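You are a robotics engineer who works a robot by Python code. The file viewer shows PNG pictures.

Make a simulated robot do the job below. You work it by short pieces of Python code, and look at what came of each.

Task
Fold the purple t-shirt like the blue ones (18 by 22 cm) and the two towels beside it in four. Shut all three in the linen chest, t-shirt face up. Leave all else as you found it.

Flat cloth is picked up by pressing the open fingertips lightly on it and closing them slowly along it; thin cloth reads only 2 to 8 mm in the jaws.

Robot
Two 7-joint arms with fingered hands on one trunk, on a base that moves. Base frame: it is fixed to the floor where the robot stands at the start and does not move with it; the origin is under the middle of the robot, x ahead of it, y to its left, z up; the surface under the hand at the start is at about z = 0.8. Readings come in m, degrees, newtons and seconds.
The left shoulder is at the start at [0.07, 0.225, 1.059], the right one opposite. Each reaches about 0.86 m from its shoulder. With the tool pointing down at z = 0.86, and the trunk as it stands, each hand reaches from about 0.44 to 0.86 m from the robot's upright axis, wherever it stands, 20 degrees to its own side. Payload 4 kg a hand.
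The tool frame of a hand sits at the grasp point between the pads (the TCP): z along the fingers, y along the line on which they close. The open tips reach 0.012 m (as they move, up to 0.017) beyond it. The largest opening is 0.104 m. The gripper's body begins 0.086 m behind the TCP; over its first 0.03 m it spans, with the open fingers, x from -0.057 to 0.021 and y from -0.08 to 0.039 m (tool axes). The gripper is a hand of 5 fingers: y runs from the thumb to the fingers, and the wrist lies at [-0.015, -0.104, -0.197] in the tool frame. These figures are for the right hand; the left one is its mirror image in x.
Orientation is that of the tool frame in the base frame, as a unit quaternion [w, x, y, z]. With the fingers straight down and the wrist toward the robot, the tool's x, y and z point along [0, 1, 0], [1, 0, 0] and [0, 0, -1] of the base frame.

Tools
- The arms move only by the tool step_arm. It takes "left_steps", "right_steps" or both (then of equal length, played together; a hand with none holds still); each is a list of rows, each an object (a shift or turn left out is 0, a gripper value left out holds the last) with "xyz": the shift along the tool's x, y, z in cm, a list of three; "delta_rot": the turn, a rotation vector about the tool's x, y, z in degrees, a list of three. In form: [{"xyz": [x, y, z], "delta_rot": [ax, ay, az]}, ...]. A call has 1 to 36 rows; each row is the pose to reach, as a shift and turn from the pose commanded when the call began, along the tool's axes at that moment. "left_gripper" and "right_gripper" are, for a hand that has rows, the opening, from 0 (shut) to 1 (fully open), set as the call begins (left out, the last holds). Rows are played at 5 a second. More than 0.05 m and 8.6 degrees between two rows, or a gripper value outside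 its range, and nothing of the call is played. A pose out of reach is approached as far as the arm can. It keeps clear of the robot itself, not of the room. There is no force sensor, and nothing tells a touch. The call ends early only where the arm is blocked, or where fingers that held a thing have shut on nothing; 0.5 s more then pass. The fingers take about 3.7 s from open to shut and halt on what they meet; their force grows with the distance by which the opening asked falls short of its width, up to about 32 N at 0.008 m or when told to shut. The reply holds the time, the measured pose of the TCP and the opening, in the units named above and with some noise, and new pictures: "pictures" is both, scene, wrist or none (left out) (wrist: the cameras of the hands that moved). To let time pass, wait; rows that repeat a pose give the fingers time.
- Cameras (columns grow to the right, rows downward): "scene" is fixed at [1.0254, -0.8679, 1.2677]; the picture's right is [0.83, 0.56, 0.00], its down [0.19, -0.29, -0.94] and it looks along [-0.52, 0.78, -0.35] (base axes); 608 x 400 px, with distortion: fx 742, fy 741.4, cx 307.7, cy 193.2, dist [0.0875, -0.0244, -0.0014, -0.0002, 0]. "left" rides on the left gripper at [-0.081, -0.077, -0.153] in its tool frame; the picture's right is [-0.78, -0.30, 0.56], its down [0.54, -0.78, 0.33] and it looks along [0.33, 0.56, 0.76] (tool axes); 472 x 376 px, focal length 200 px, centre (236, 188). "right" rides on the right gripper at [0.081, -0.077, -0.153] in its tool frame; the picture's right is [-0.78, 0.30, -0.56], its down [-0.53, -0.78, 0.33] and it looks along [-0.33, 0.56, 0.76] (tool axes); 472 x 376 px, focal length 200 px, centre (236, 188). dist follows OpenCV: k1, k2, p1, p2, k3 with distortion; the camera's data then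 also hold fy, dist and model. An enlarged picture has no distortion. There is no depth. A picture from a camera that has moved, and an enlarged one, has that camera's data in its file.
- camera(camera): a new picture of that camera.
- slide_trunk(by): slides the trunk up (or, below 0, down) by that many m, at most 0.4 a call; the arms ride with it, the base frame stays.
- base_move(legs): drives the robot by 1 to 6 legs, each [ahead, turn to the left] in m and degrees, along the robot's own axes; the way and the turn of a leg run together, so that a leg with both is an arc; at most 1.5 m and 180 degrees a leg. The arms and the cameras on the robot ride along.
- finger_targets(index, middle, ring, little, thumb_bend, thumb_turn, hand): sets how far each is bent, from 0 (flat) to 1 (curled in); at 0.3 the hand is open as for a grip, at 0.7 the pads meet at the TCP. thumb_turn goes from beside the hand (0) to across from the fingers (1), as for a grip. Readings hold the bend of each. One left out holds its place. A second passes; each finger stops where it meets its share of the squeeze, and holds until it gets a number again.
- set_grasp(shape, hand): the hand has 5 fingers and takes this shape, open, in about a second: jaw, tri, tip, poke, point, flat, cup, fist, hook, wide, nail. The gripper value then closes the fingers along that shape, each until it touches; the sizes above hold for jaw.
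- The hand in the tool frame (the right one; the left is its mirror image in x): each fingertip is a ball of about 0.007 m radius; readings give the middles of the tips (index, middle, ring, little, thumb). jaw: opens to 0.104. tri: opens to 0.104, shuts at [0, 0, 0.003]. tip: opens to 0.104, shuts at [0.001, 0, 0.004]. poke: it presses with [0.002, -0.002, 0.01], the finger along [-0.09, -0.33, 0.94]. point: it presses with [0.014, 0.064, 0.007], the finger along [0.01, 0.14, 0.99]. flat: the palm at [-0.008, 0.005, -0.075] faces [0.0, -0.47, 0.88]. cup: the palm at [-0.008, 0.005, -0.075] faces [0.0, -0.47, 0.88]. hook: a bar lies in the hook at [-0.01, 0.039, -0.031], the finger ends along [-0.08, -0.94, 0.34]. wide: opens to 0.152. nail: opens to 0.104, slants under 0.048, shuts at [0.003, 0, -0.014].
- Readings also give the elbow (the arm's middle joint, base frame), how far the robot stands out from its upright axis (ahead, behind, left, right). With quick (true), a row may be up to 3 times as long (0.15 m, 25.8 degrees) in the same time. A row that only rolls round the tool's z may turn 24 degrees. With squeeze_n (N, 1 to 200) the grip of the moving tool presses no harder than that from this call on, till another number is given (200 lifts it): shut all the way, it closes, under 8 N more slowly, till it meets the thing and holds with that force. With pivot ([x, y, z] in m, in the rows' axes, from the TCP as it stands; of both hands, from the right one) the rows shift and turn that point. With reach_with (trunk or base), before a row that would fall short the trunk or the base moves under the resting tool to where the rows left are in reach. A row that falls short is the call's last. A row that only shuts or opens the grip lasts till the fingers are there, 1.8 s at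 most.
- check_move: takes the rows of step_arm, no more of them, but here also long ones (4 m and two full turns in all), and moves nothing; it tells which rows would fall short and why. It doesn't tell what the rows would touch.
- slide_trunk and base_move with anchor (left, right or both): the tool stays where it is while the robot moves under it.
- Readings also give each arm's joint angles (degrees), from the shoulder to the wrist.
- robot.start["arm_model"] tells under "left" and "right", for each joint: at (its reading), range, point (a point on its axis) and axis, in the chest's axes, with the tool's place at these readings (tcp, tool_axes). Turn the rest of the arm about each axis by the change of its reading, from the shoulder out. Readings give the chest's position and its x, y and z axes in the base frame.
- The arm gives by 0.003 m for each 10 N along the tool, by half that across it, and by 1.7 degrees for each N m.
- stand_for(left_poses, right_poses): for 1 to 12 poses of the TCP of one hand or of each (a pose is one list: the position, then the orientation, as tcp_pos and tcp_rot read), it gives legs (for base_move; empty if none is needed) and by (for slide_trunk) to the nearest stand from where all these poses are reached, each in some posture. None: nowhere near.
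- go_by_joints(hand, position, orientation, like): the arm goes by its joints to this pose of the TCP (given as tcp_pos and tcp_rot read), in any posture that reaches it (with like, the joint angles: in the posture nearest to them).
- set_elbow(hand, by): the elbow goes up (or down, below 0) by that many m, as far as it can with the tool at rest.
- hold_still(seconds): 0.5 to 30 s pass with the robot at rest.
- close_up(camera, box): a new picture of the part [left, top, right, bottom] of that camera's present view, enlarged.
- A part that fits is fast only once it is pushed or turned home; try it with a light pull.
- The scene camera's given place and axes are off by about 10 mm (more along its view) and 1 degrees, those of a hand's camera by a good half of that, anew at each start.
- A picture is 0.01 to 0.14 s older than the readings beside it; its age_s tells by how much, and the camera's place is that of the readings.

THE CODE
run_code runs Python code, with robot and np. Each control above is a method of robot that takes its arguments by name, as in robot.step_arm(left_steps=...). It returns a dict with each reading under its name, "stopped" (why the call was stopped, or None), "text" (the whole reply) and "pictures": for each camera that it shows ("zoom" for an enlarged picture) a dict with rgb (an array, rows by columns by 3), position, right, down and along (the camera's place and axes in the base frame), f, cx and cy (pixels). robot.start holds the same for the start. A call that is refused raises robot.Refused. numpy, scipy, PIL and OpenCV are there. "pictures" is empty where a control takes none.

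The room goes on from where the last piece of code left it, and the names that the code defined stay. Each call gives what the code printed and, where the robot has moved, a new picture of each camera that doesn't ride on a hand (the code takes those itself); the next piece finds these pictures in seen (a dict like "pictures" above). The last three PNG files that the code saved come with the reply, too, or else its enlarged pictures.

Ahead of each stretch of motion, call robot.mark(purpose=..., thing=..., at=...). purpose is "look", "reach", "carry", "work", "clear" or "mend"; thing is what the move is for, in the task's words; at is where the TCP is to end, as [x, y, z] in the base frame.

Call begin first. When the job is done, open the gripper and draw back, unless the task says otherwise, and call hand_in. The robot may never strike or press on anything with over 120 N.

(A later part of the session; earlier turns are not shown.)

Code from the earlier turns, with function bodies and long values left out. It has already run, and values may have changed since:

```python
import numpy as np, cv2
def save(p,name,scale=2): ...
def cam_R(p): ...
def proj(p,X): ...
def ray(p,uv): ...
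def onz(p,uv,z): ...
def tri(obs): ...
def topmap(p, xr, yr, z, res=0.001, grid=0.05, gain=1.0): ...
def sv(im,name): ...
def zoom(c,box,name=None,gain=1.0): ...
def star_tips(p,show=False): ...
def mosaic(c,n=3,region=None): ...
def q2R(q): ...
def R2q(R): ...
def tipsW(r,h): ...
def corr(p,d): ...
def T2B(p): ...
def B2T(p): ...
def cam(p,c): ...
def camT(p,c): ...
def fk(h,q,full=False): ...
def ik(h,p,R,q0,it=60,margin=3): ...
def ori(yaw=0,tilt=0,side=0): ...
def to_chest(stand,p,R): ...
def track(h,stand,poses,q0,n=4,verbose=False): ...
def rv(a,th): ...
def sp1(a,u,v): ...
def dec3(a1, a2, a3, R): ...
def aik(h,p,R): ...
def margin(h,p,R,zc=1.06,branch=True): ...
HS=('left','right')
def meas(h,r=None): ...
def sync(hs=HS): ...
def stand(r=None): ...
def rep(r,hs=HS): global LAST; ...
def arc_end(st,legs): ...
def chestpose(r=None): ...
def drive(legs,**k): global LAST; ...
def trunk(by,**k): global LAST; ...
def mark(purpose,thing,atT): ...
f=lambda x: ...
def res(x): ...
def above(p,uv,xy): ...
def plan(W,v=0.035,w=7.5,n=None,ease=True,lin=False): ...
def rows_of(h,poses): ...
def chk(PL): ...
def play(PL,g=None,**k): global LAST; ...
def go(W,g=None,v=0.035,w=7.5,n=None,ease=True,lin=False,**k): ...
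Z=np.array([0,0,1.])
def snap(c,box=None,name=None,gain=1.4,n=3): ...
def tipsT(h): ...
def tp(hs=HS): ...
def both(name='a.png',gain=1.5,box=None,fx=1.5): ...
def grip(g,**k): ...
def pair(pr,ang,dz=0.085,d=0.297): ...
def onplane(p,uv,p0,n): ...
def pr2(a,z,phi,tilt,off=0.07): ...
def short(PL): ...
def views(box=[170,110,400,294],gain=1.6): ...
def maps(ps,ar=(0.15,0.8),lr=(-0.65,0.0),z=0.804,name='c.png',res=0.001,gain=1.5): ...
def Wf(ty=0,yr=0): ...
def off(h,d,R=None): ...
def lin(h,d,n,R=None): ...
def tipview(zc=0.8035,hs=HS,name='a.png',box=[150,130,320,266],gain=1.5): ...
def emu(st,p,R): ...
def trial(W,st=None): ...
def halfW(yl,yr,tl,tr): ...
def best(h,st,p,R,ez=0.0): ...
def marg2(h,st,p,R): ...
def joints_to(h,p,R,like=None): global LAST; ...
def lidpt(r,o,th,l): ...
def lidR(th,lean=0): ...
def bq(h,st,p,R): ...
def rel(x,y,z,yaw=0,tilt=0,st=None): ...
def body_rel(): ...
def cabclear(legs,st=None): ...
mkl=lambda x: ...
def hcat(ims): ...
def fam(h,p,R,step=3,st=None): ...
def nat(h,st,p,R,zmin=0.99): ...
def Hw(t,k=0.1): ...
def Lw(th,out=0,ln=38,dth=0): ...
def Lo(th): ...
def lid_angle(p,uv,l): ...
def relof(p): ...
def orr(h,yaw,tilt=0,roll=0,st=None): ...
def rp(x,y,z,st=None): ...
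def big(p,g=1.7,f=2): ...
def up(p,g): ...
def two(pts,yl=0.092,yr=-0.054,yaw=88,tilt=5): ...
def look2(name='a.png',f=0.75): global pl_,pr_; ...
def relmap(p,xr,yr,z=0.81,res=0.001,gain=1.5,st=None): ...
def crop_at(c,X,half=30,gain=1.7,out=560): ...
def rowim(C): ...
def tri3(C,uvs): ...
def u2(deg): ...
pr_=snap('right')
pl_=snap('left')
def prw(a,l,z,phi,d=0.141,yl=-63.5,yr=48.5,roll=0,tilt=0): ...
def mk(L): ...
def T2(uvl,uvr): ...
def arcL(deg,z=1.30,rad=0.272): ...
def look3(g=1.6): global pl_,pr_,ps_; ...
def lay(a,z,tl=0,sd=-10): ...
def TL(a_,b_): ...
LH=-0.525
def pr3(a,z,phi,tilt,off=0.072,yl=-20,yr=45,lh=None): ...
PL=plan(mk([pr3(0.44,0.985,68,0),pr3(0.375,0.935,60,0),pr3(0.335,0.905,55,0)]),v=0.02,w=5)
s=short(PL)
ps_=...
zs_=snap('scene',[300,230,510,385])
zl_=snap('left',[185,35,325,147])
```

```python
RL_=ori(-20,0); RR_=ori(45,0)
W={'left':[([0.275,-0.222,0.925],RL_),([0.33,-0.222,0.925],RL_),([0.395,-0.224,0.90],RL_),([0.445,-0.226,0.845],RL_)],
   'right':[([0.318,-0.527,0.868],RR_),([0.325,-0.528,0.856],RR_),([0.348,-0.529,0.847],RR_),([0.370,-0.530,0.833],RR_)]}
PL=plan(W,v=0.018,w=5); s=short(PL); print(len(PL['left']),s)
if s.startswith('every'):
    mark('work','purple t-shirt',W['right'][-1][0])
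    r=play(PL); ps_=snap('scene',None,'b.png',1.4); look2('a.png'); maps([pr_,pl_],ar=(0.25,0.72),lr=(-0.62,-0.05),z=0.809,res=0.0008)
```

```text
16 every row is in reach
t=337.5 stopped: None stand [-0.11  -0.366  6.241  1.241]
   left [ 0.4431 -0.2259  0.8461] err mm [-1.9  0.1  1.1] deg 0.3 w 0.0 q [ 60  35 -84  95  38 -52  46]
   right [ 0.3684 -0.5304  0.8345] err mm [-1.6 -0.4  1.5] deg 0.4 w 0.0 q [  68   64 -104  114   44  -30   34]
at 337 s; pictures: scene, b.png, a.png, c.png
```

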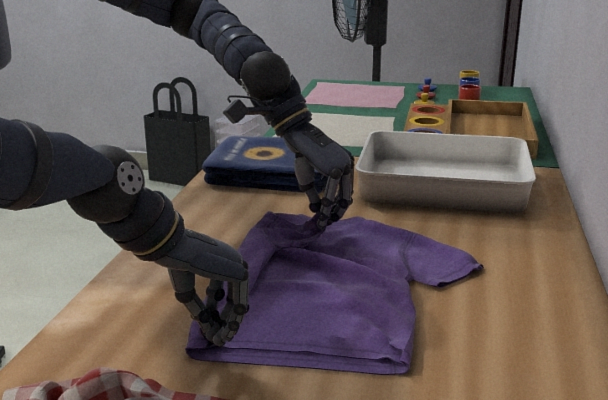

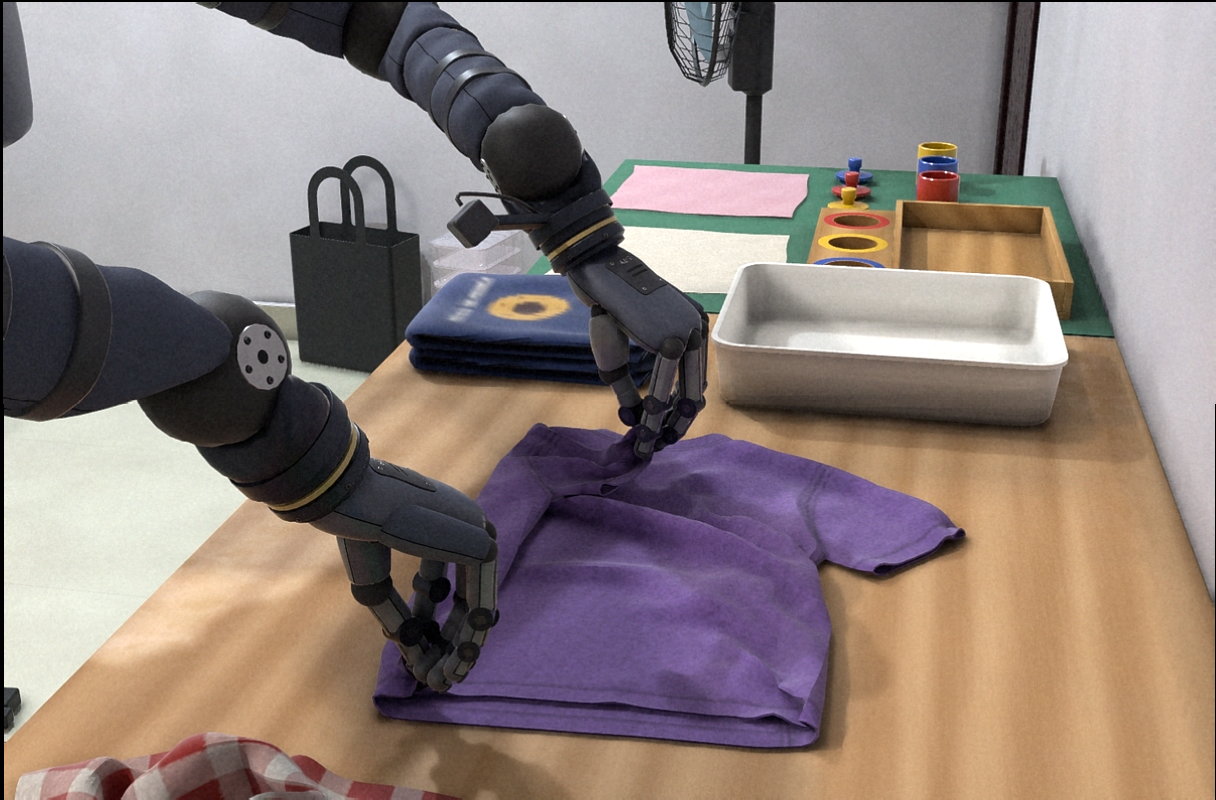

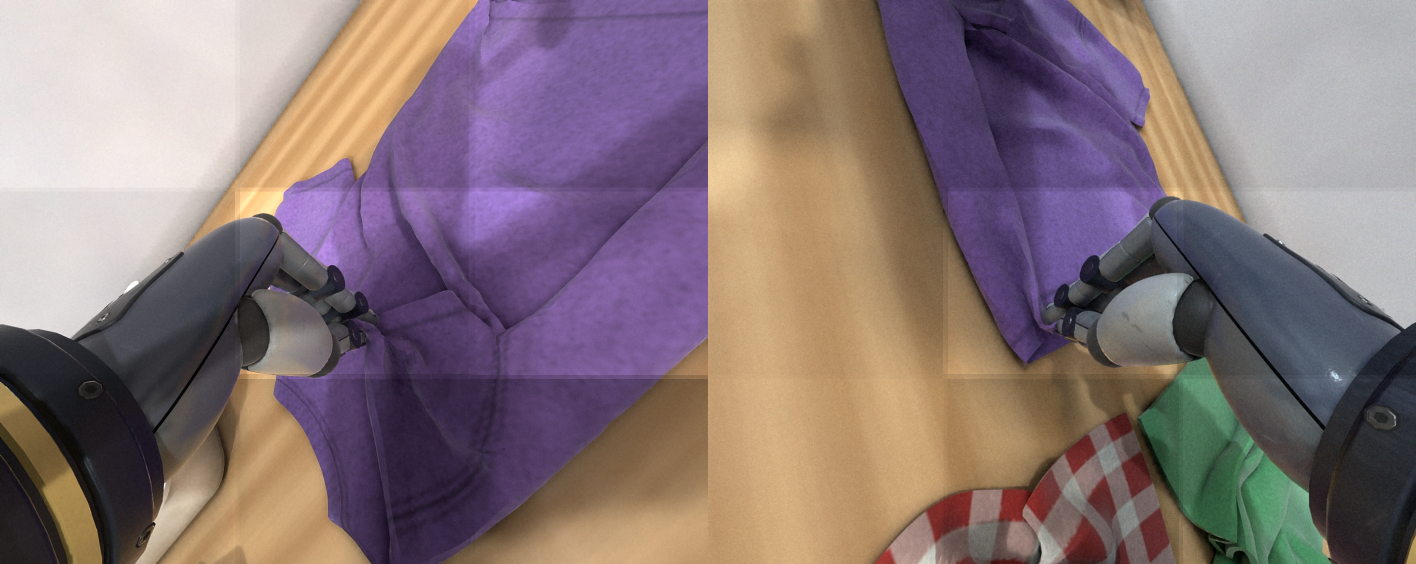

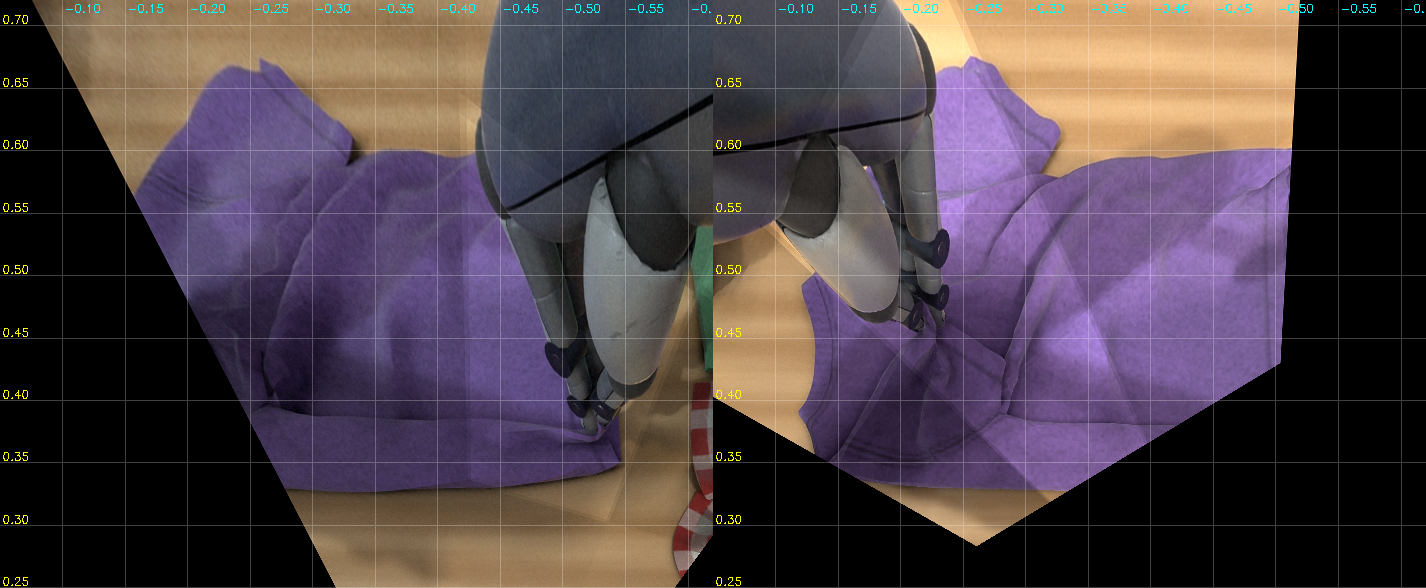

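```python
r=go({'left':[([0.462,-0.227,0.834],RL_)],'right':[([0.379,-0.530,0.828],RR_)]},v=0.012)
mark('clear','purple t-shirt',[0.45,-0.53,0.89])
r=play({h:lin(h,[0.018,0,0.002],6) for h in HS},{'left':0.27,'right':0.27})
r=go({'left':[off('left',[0.012,0,0.03]),([0.56,-0.245,0.90],ori(0))],'right':[off('right',[0.012,0,0.03]),([0.49,-0.52,0.89],ori(12))]},v=0.025)
ps_=snap('scene',None,'b.png',1.4); look2('a.png'); maps([pr_,pl_],ar=(0.25,0.72),lr=(-0.62,-0.05),z=0.807,res=0.0008)
for zt in (1.24,1.18,1.12):
    st=stand()[:3]+(zt,)
    print(zt,marg2('left',st,np.array([0.657,-0.255,0.812]),ori(0)),marg2('right',st,np.array([0.583,-0.51,0.812]),ori(4)),marg2('left',st,np.array([0.40,-0.22,0.84]),ori(0,30)),marg2('left',st,np.array([0.35,-0.22,0.84]),ori(0,8)),marg2('right',st,np.array([0.47,-0.53,0.835]),ori(20,30)))
```

```text
t=338.4 stopped: None stand [-0.11  -0.366  6.238  1.241]
   left [ 0.46   -0.2266  0.8355] err mm [-2.   0.4  1.5] deg 0.3 w 0.0 q [ 60  32 -84  90  39 -50  43]
   right [ 0.3773 -0.5305  0.8294] err mm [-1.7 -0.5  1.4] deg 0.3 w 0.0 q [  68   62 -104  111   45  -30   32]
t=340.1 stopped: None stand [-0.11  -0.366  6.238  1.241]
   left [ 0.4781 -0.2267  0.8378] err mm [-1.9  0.3  1.8] deg 0.3 w 0.0293 q [ 61  30 -84  86  42 -49  40]
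   right [ 0.3955 -0.53    0.831 ] err mm [-1.5  0.   1. ] deg 0.4 w 0.0285 q [  70   61 -105  108   50  -29   29]
t=342.7 stopped: None stand [-0.11  -0.366  6.238  1.24 ]
   left [ 0.5573 -0.244   0.9009] err mm [-2.7  1.   0.9] deg 0.3 w 0.0293 q [ 68  18 -80  71  40 -62  54]
   right [ 0.4881 -0.5205  0.891 ] err mm [-1.9 -0.5  1. ] deg 0.3 w 0.0285 q [ 73  52 -95 102  42 -53  63]
1.24 -1 57 34 26 40
1.18 -1 60 25 19 31
1.12 17 58 18 14 24
at 343 s; pictures: scene, b.png, a.png, c.png
```

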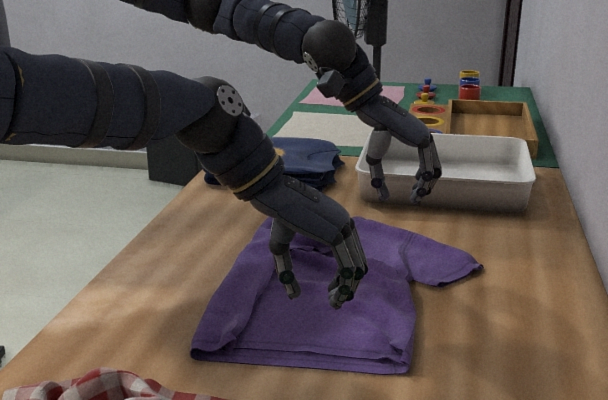

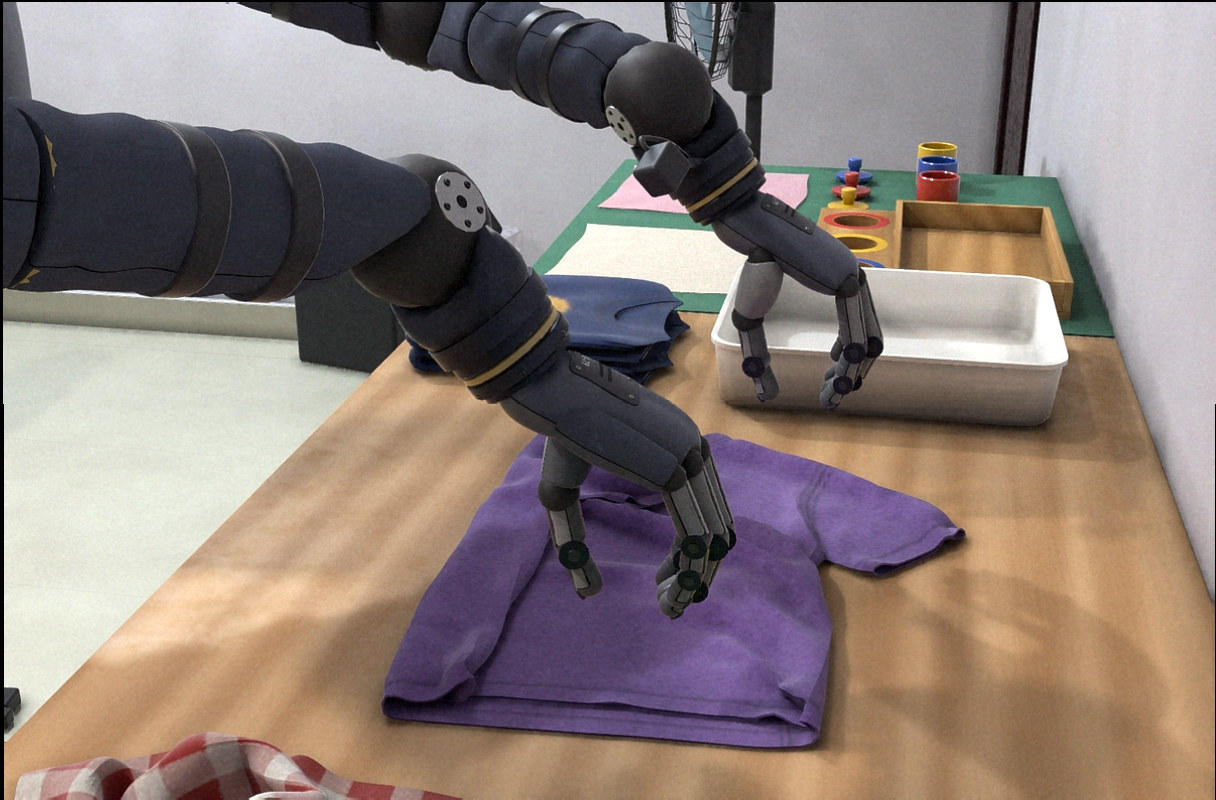

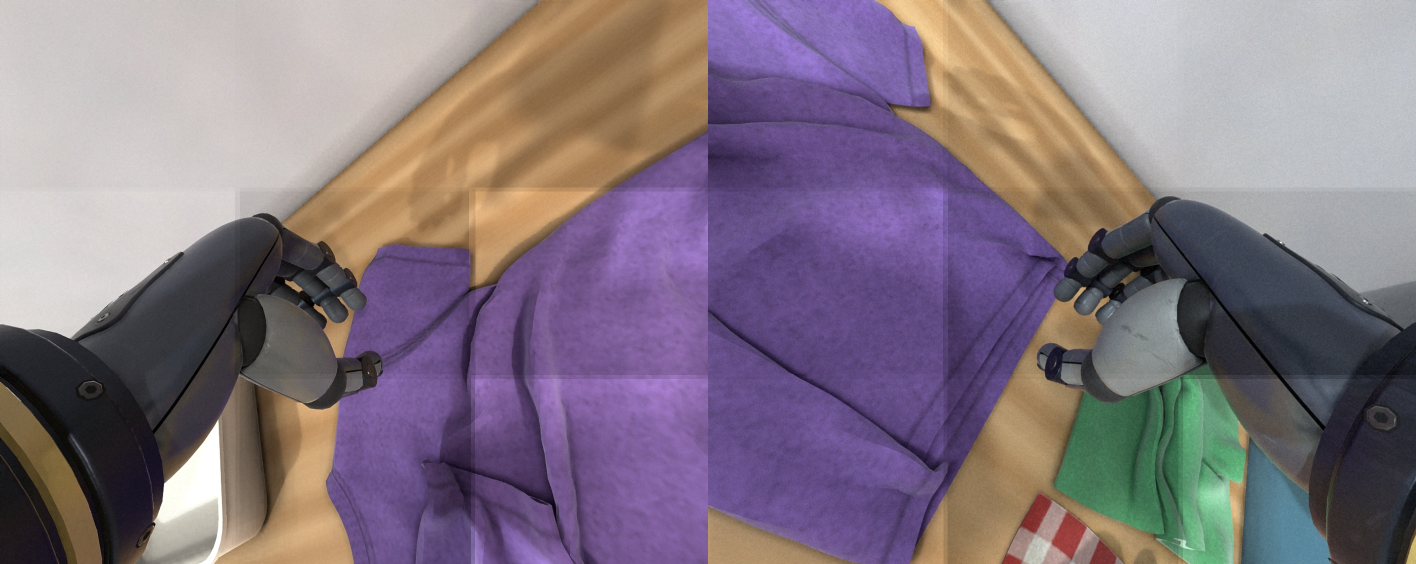

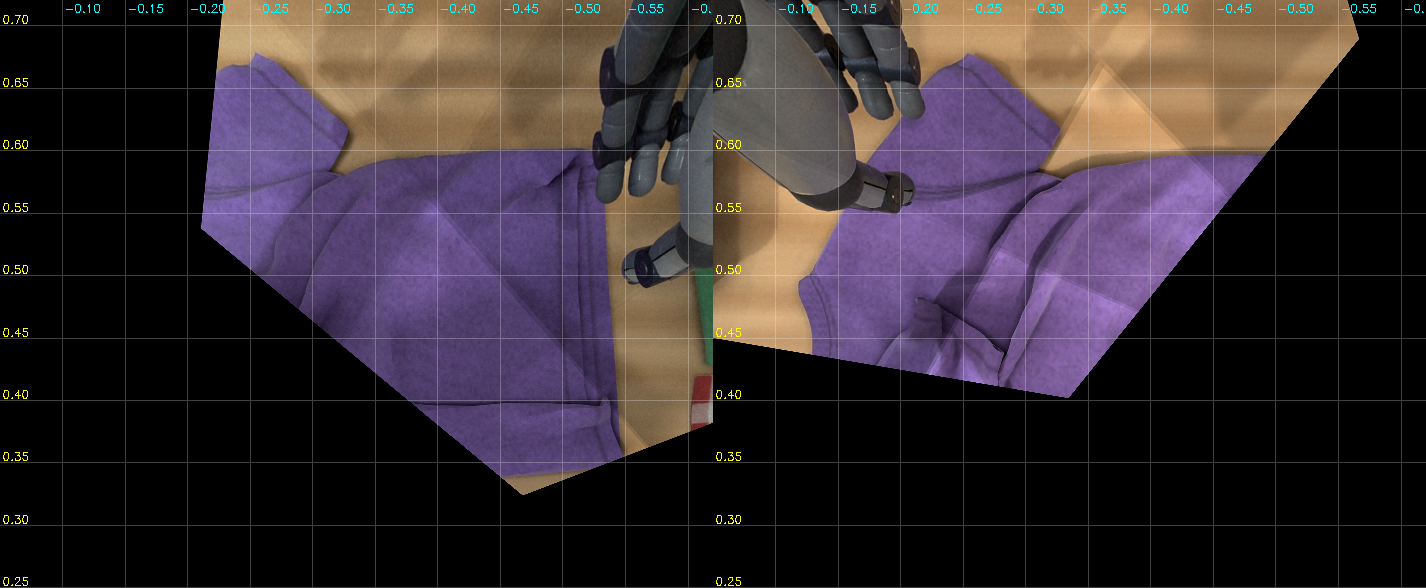

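```python
s0=stand()
for fwd,hd,zt in [(0,6.2,1.12),(0.05,6.2,1.24),(0.07,6.2,1.24),(0.07,-3,1.24),(0.09,-3,1.24),(0.07,-8,1.24)]:
    st=(s0[0]+fwd,s0[1]+fwd*0.05,hd,zt)
    f2=[marg2('left',st,np.array([0.657,-0.235,0.812]),ori(0)),marg2('right',st,np.array([0.583,-0.51,0.812]),ori(4)),marg2('left',st,np.array([0.40,-0.21,0.84]),ori(0,30)),marg2('left',st,np.array([0.35,-0.21,0.84]),ori(0,8)),marg2('right',st,np.array([0.47,-0.53,0.835]),ori(20,30))]
    hf=[marg2('left',st,np.array([0.497,-0.13,0.812]),ori(-88,15)),marg2('right',st,np.array([0.357,-0.13,0.812]),ori(92,-5)),marg2('left',st,np.array([0.497,-0.52,0.85]),ori(-88,-10)),marg2('right',st,np.array([0.357,-0.52,0.85]),ori(92,25)),marg2('left',st,np.array([0.497,-0.53,0.812]),ori(-88,0))]
    print(fwd,hd,zt,f2,hf)
```

```text
0 6.2 1.12 [21, 58, 18, 14, 24] [37, 21, -1, 42, -1]
0.05 6.2 1.24 [27, 61, 27, 18, 32] [42, 21, -1, 45, -1]
0.07 6.2 1.24 [32, 56, 24, 15, 29] [45, 21, -1, 41, -1]
0.07 -3 1.24 [48, 52, 19, 10, 34] [46, -1, 20, 47, 22]
0.09 -3 1.24 [51, 54, 17, 8, 31] [47, -1, 22, 43, 24]
0.07 -8 1.24 [56, 44, 17, 7, 37] [46, -1, 28, 49, 30]
at 343 s; pictures: none, as the robot has not moved
```

```python
GL=np.array([0.656,-0.250,0]); GR=np.array([0.583,-0.510,0]); RL_,RR_=ori(2),ori(4)
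mark('reach','purple t-shirt',GR+0.812*Z)
r=drive([[0.06,0]])
PL=plan({'left':[(GL+0.86*Z+[-0.01,0,0],RL_),(GL+0.83*Z,RL_)],'right':[(GR+0.86*Z+[-0.01,0,0],RR_),(GR+0.833*Z,RR_)]},v=0.025); s=short(PL); print(s)
if s.startswith('every'):
    r=play(PL); tipview(0.806)
```

```text
t=344.3 stopped: None stand [-0.048 -0.359  6.213  1.24 ]
   left [ 0.6192 -0.2377  0.8984] err mm [0. 0. 0.] deg 0.0 w 0.0293 q [ 68  18 -80  71  40 -62  54]
   right [ 0.5498 -0.514   0.8888] err mm [0. 0. 0.] deg 0.0 w 0.0285 q [ 73  52 -95 102  42 -53  63]
every row is in reach
t=345.8 stopped: None stand [-0.051 -0.359  6.208  1.24 ]
   left [ 0.6535 -0.2501  0.8322] err mm [-2.5 -0.1  2.2] deg 0.2 w 0.0293 q [ 64   6 -79  47  38 -50  49]
   right [ 0.5808 -0.5098  0.8346] err mm [-2.2  0.2  1.6] deg 0.5 w 0.0285 q [ 67  44 -94  89  36 -52  70]
at 346 s; pictures: scene, a.png
```

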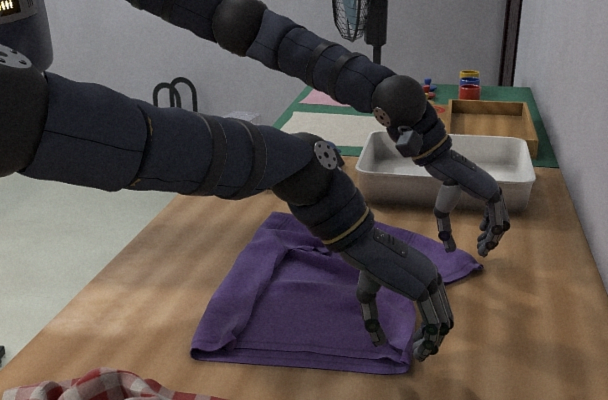

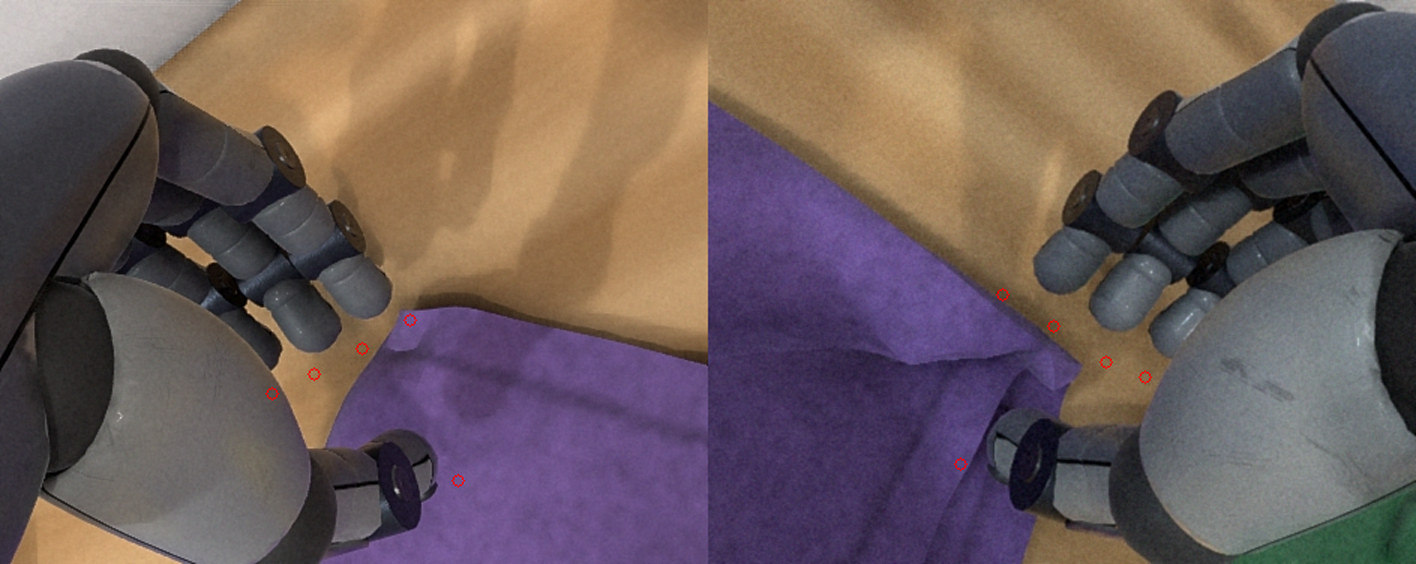

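```python
GL=GL+[0.001,-0.003,0]; GR=GR+[0,0.001,0]
r=go({'left':[(GL+0.811*Z,RL_)],'right':[(GR+0.811*Z,RR_)]},v=0.012); tp()
mark('work','purple t-shirt',[0.58,-0.525,0.84])
r=grip({'left':0,'right':0})
r=go({'left':[([0.657,-0.235,0.838],RL_),([0.657,-0.212,0.85],ori(8))],'right':[([0.584,-0.516,0.83],RR_),([0.582,-0.524,0.836],RR_)]},v=0.012)
ps_=snap('scene',None,'b.png',1.4); look2('a.png'); maps([ps_,pr_],ar=(0.25,0.72),lr=(-0.62,-0.05),z=0.807,res=0.0008)
```

```text
t=347.4 stopped: None stand [-0.052 -0.359  6.208  1.24 ]
   left [ 0.6551 -0.253   0.8138] err mm [-1.9 -0.   2.8] deg 0.2 w 0.0293 q [ 63   3 -79  42  38 -48  48]
   right [ 0.5801 -0.5087  0.8137] err mm [-2.9  0.3  2.7] deg 0.5 w 0.0285 q [ 66  42 -95  87  34 -49  72]
     left tips z [0.8096 0.8095 0.8141 0.8253 0.8109] y [ 0.0207  0.0209  0.0224  0.0244 -0.0226] [0.59, 0.59, 0.59, 0.59, 0.59, 1.0]
     right tips z [0.8107 0.8096 0.8119 0.8263 0.8106] y [ 0.0213  0.0215  0.021   0.0237 -0.0223] [0.59, 0.59, 0.59, 0.59, 0.59, 1.0]
t=349.9 stopped: None stand [-0.052 -0.359  6.213  1.24 ]
   left [ 0.655  -0.2527  0.815 ] err mm [-2.   0.3  4. ] deg 0.2 w 0.0 q [ 63   3 -79  42  38 -48  48]
   right [ 0.5799 -0.5087  0.8135] err mm [-3.1  0.3  2.5] deg 0.5 w 0.0 q [ 66  42 -95  87  34 -49  72]
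t=351.7 stopped: None stand [-0.051 -0.359  6.208  1.239]
   left [ 0.6551 -0.2124  0.8523] err mm [-1.9 -0.4  2.3] deg 0.3 w 0.0 q [ 66  11 -80  52  38 -55  55]
   right [ 0.5796 -0.5239  0.8382] err mm [-2.4  0.1  2.2] deg 0.5 w 0.0 q [ 68  46 -95  90  36 -50  70]
at 352 s; pictures: scene, b.png, a.png, c.png
```

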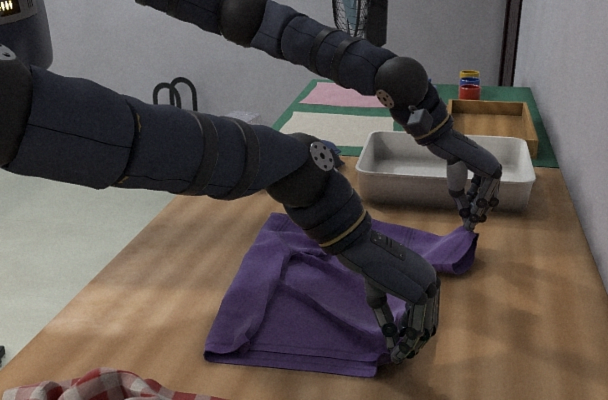

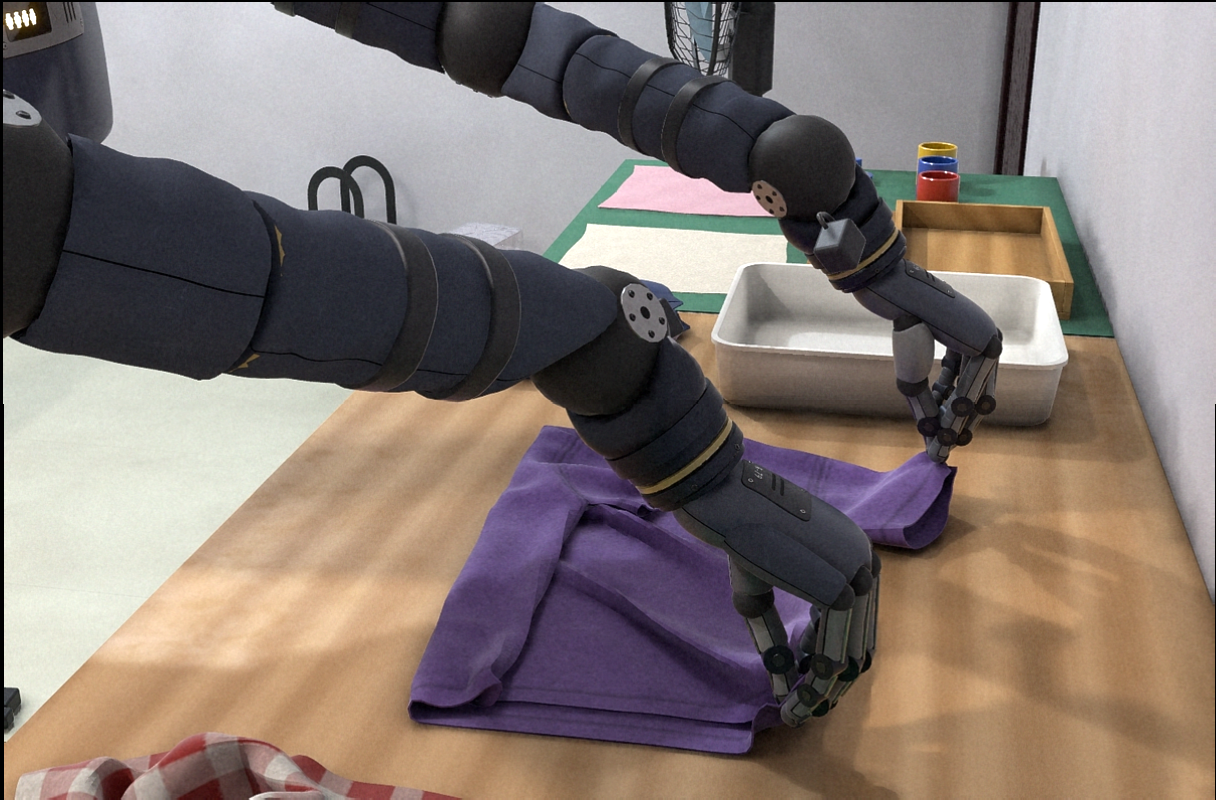

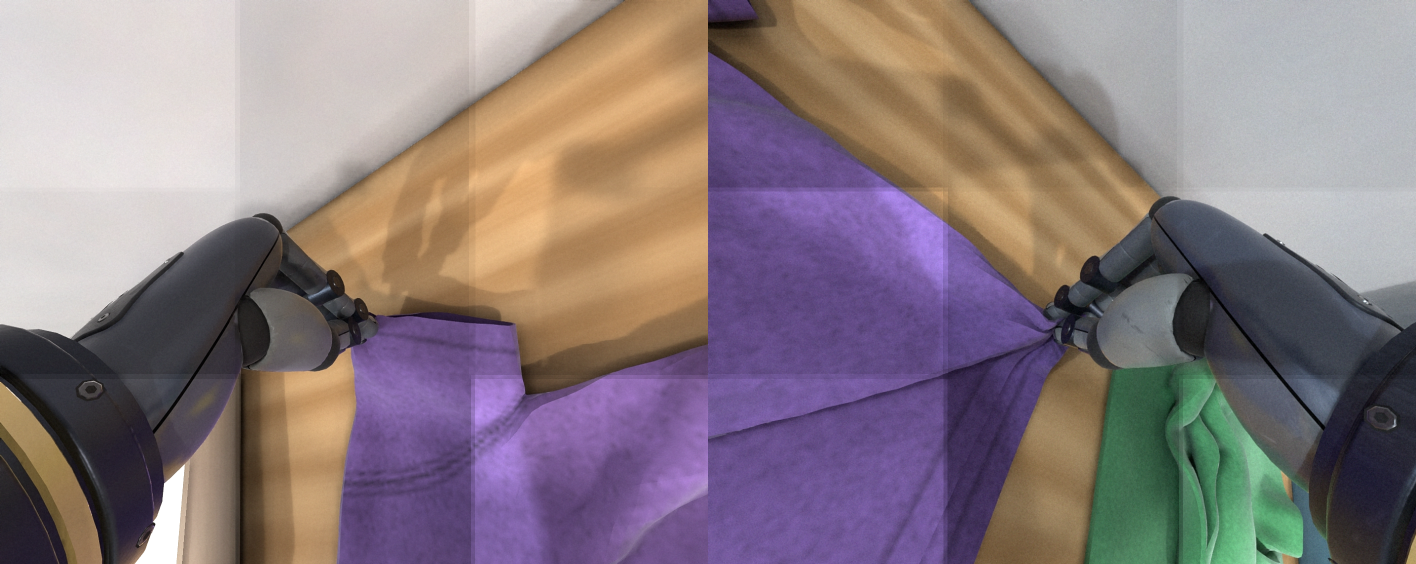

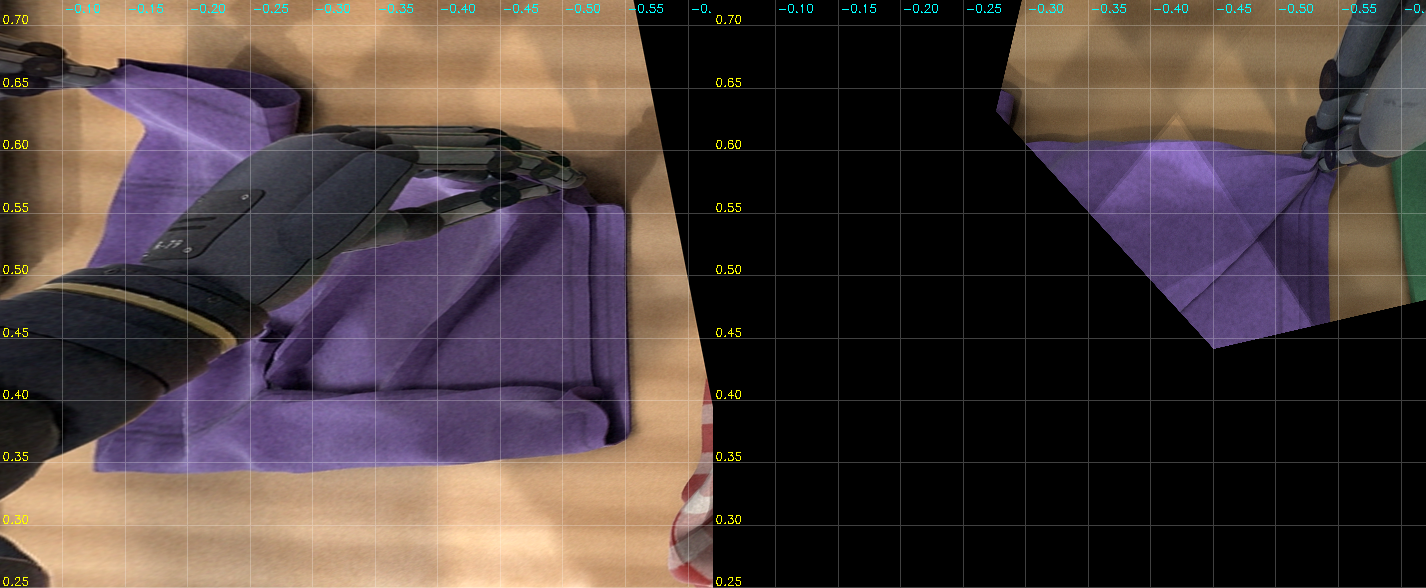

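```python
W={'left':[([0.615,-0.211,0.905],ori(7,8)),([0.545,-0.211,0.935],ori(6,15)),([0.475,-0.211,0.925],ori(5,21)),([0.43,-0.211,0.89],ori(4,26)),([0.408,-0.211,0.85],ori(4,28))],
   'right':[([0.567,-0.525,0.853],ori(6,7)),([0.55,-0.525,0.861],ori(9,14)),([0.535,-0.525,0.858],ori(12,20)),([0.522,-0.525,0.85],ori(15,25)),([0.513,-0.525,0.84],ori(17,28))]}
PL=plan(W,v=0.02,w=5); s=short(PL); print(len(PL['left']),s)
if s.startswith('every'):
    mark('work','purple t-shirt',W['right'][-1][0])
    r=play(PL); ps_=snap('scene',None,'b.png',1.4); look2('a.png'); maps([ps_,pr_],ar=(0.28,0.62),lr=(-0.6,-0.07),z=0.811,res=0.0008)
```

```text
18 every row is in reach
t=356.5 stopped: None stand [-0.051 -0.359  6.208  1.24 ]
   left [ 0.406  -0.2113  0.8514] err mm [-2.  -0.3  1.4] deg 0.4 w 0.0 q [ 43  40 -95 120 -25 -80  96]
   right [ 0.5108 -0.5251  0.8417] err mm [-2.2 -0.1  1.7] deg 0.2 w 0.0 q [ 46  60 -89 109 -26 -42 102]
at 357 s; pictures: scene, b.png, a.png, c.png
```

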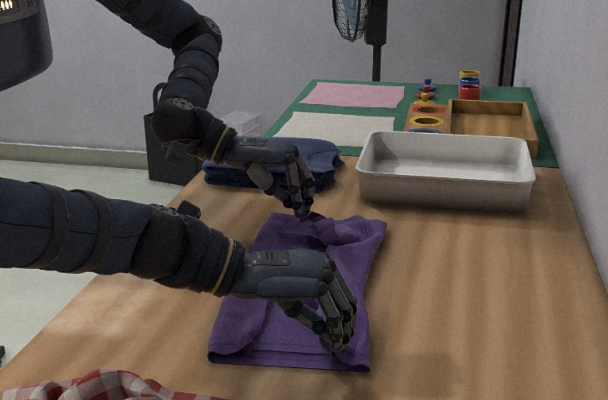

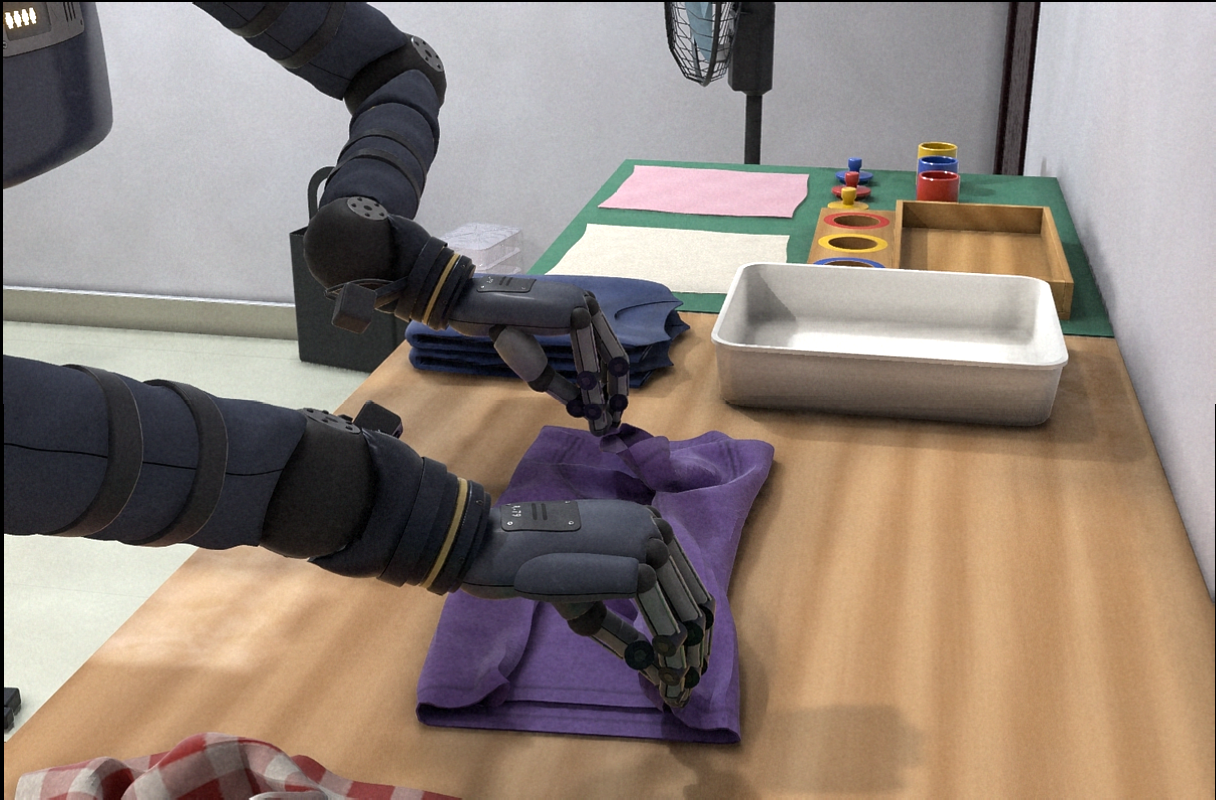

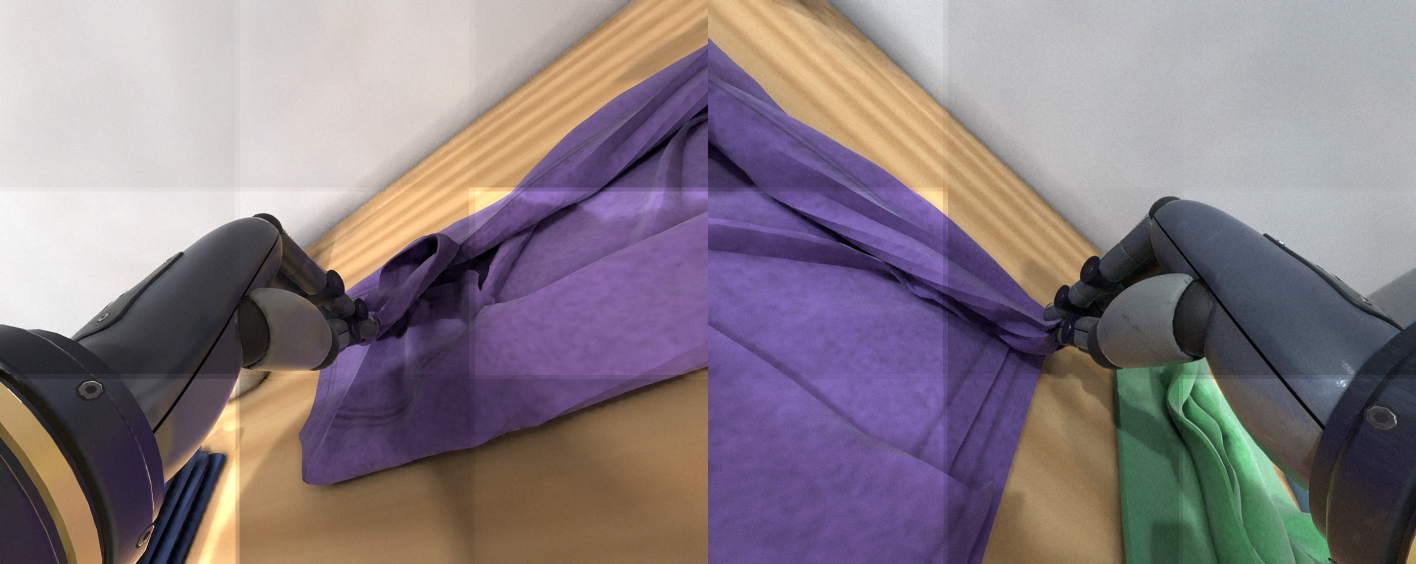

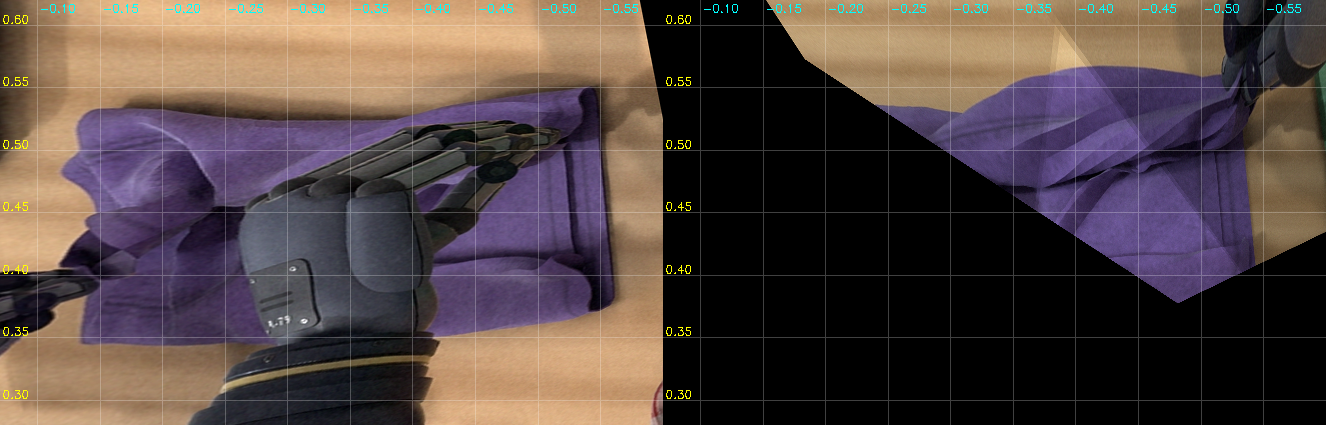

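```python
r=go({'left':[([0.394,-0.211,0.842],ori(4,27))],'right':[([0.499,-0.525,0.835],ori(17,26))]},n=2)
mark('clear','purple t-shirt',[0.44,-0.52,0.89])
W={'left':[([0.386,-0.211,0.837],ori(4,23)),([0.365,-0.211,0.834],ori(4,12)),([0.342,-0.211,0.835],ori(4,6)),([0.345,-0.20,0.90],ori(-5,3))],
   'right':[([0.491,-0.524,0.831],ori(17,20)),([0.468,-0.523,0.827],ori(17,10)),([0.443,-0.522,0.827],ori(17,5)),([0.43,-0.51,0.89],ori(25,0))]}
PL=plan(W,v=0.012,w=3); s=short(PL); print(len(PL['left']),s)
if s.startswith('every'):
    r=play(PL,{'left':0.2,'right':0.2}); ps_=snap('scene',None,'b.png',1.4); look2('a.png'); maps([ps_,pr_],ar=(0.28,0.62),lr=(-0.6,-0.07),z=0.811,res=0.0008)
```

```text
t=357.4 stopped: None stand [-0.051 -0.359  6.2    1.24 ]
   left [ 0.3919 -0.2111  0.8438] err mm [-2.1 -0.1  1.8] deg 0.3 w 0.0 q [ 43  40 -96 120 -26 -81  98]
   right [ 0.4976 -0.5243  0.8376] err mm [-1.4  0.7  2.6] deg 0.4 w 0.0 q [ 46  60 -90 111 -24 -44 100]
16 every row is in reach
t=361.0 stopped: None stand [-0.051 -0.359  6.2    1.239]
   left [ 0.343  -0.2     0.9012] err mm [-2.   0.   1.2] deg 0.3 w 0.0205 q [ 56  49 -88 135  18 -80  79]
   right [ 0.4286 -0.5096  0.8915] err mm [-1.4  0.4  1.5] deg 0.3 w 0.0224 q [ 70  63 -99 125  33 -52  63]
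at 361 s; pictures: scene, b.png, a.png, c.png
```

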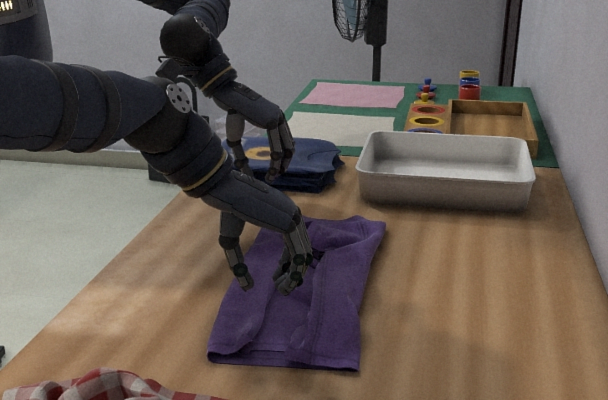

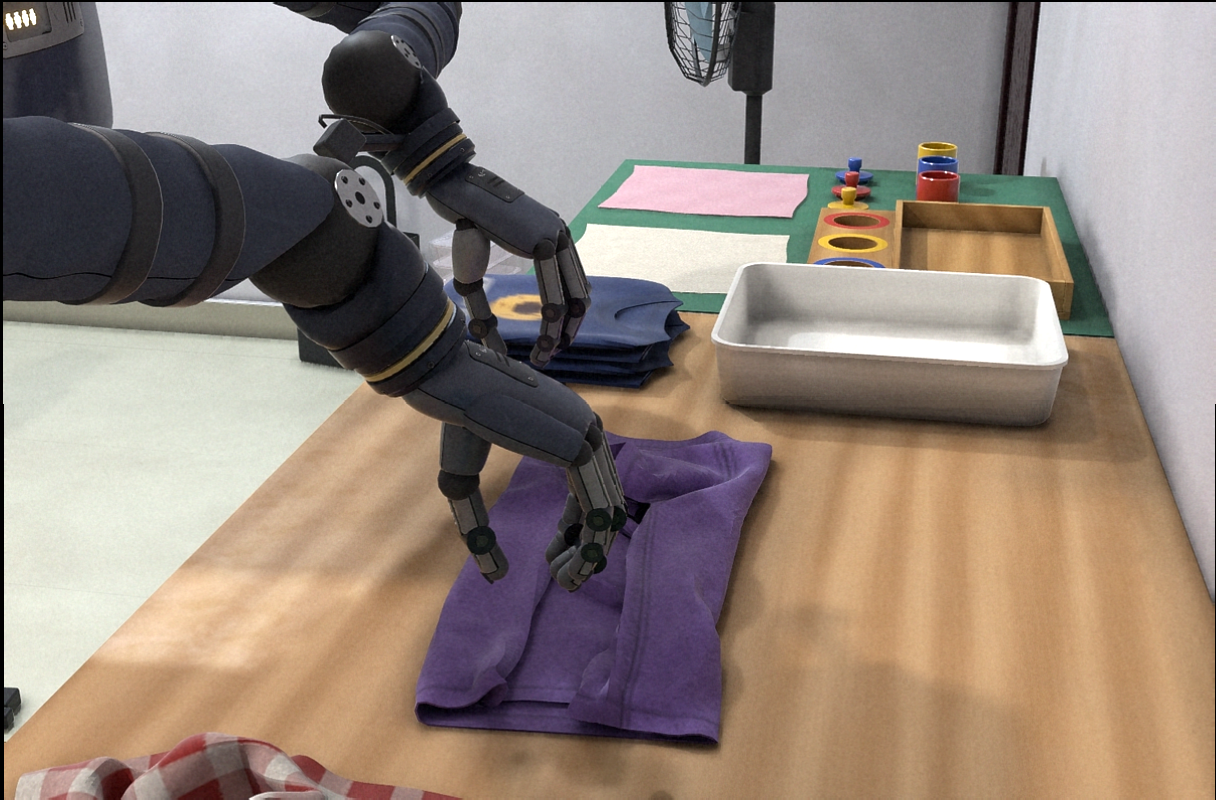

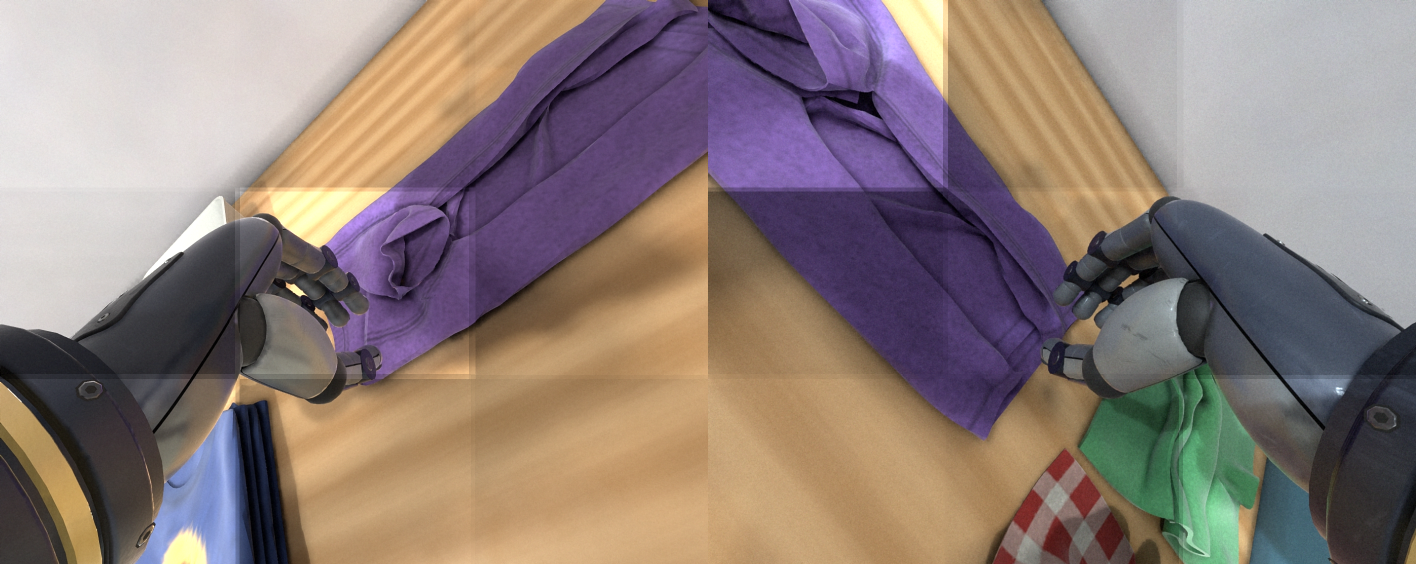

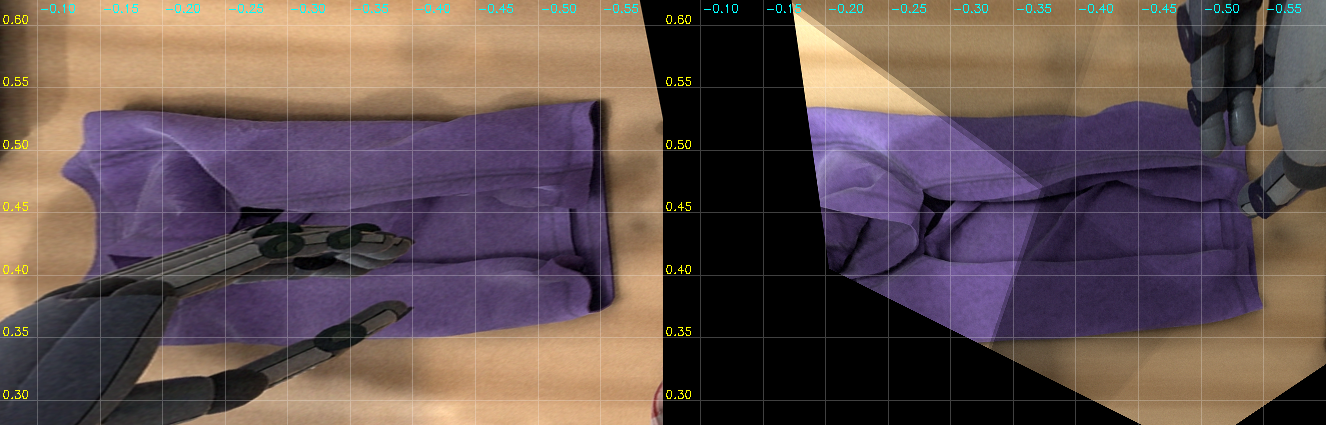

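```python
zl_=snap('left',[200,115,330,219]); zs_=snap('scene',[250,195,400,295])
sv(cv2.resize(np.clip(zl_['rgb']*2.0,0,255).astype(np.uint8),None,fx=2,fy=2,interpolation=cv2.INTER_CUBIC),'a.png')
sv(cv2.resize(np.clip(zs_['rgb']*2.2,0,255).astype(np.uint8),None,fx=2,fy=2,interpolation=cv2.INTER_CUBIC),'b.png')
maps([pl_],ar=(0.28,0.62),lr=(-0.45,-0.07),z=0.811,res=0.0006)
print('cuff',TL((437,207),(826,85)), TL((385,245),(790,0)))
```

```text
cuff (array([ 0.42888038, -0.29164711,  0.8401236 ]), [0.00575742623026777, 0.005757426230267774]) (array([ 0.43804864, -0.23378126,  0.8419406 ]), [0.00036865066321308784, 0.0003686506632128625])
at 361 s; pictures: a.png, b.png, c.png
```

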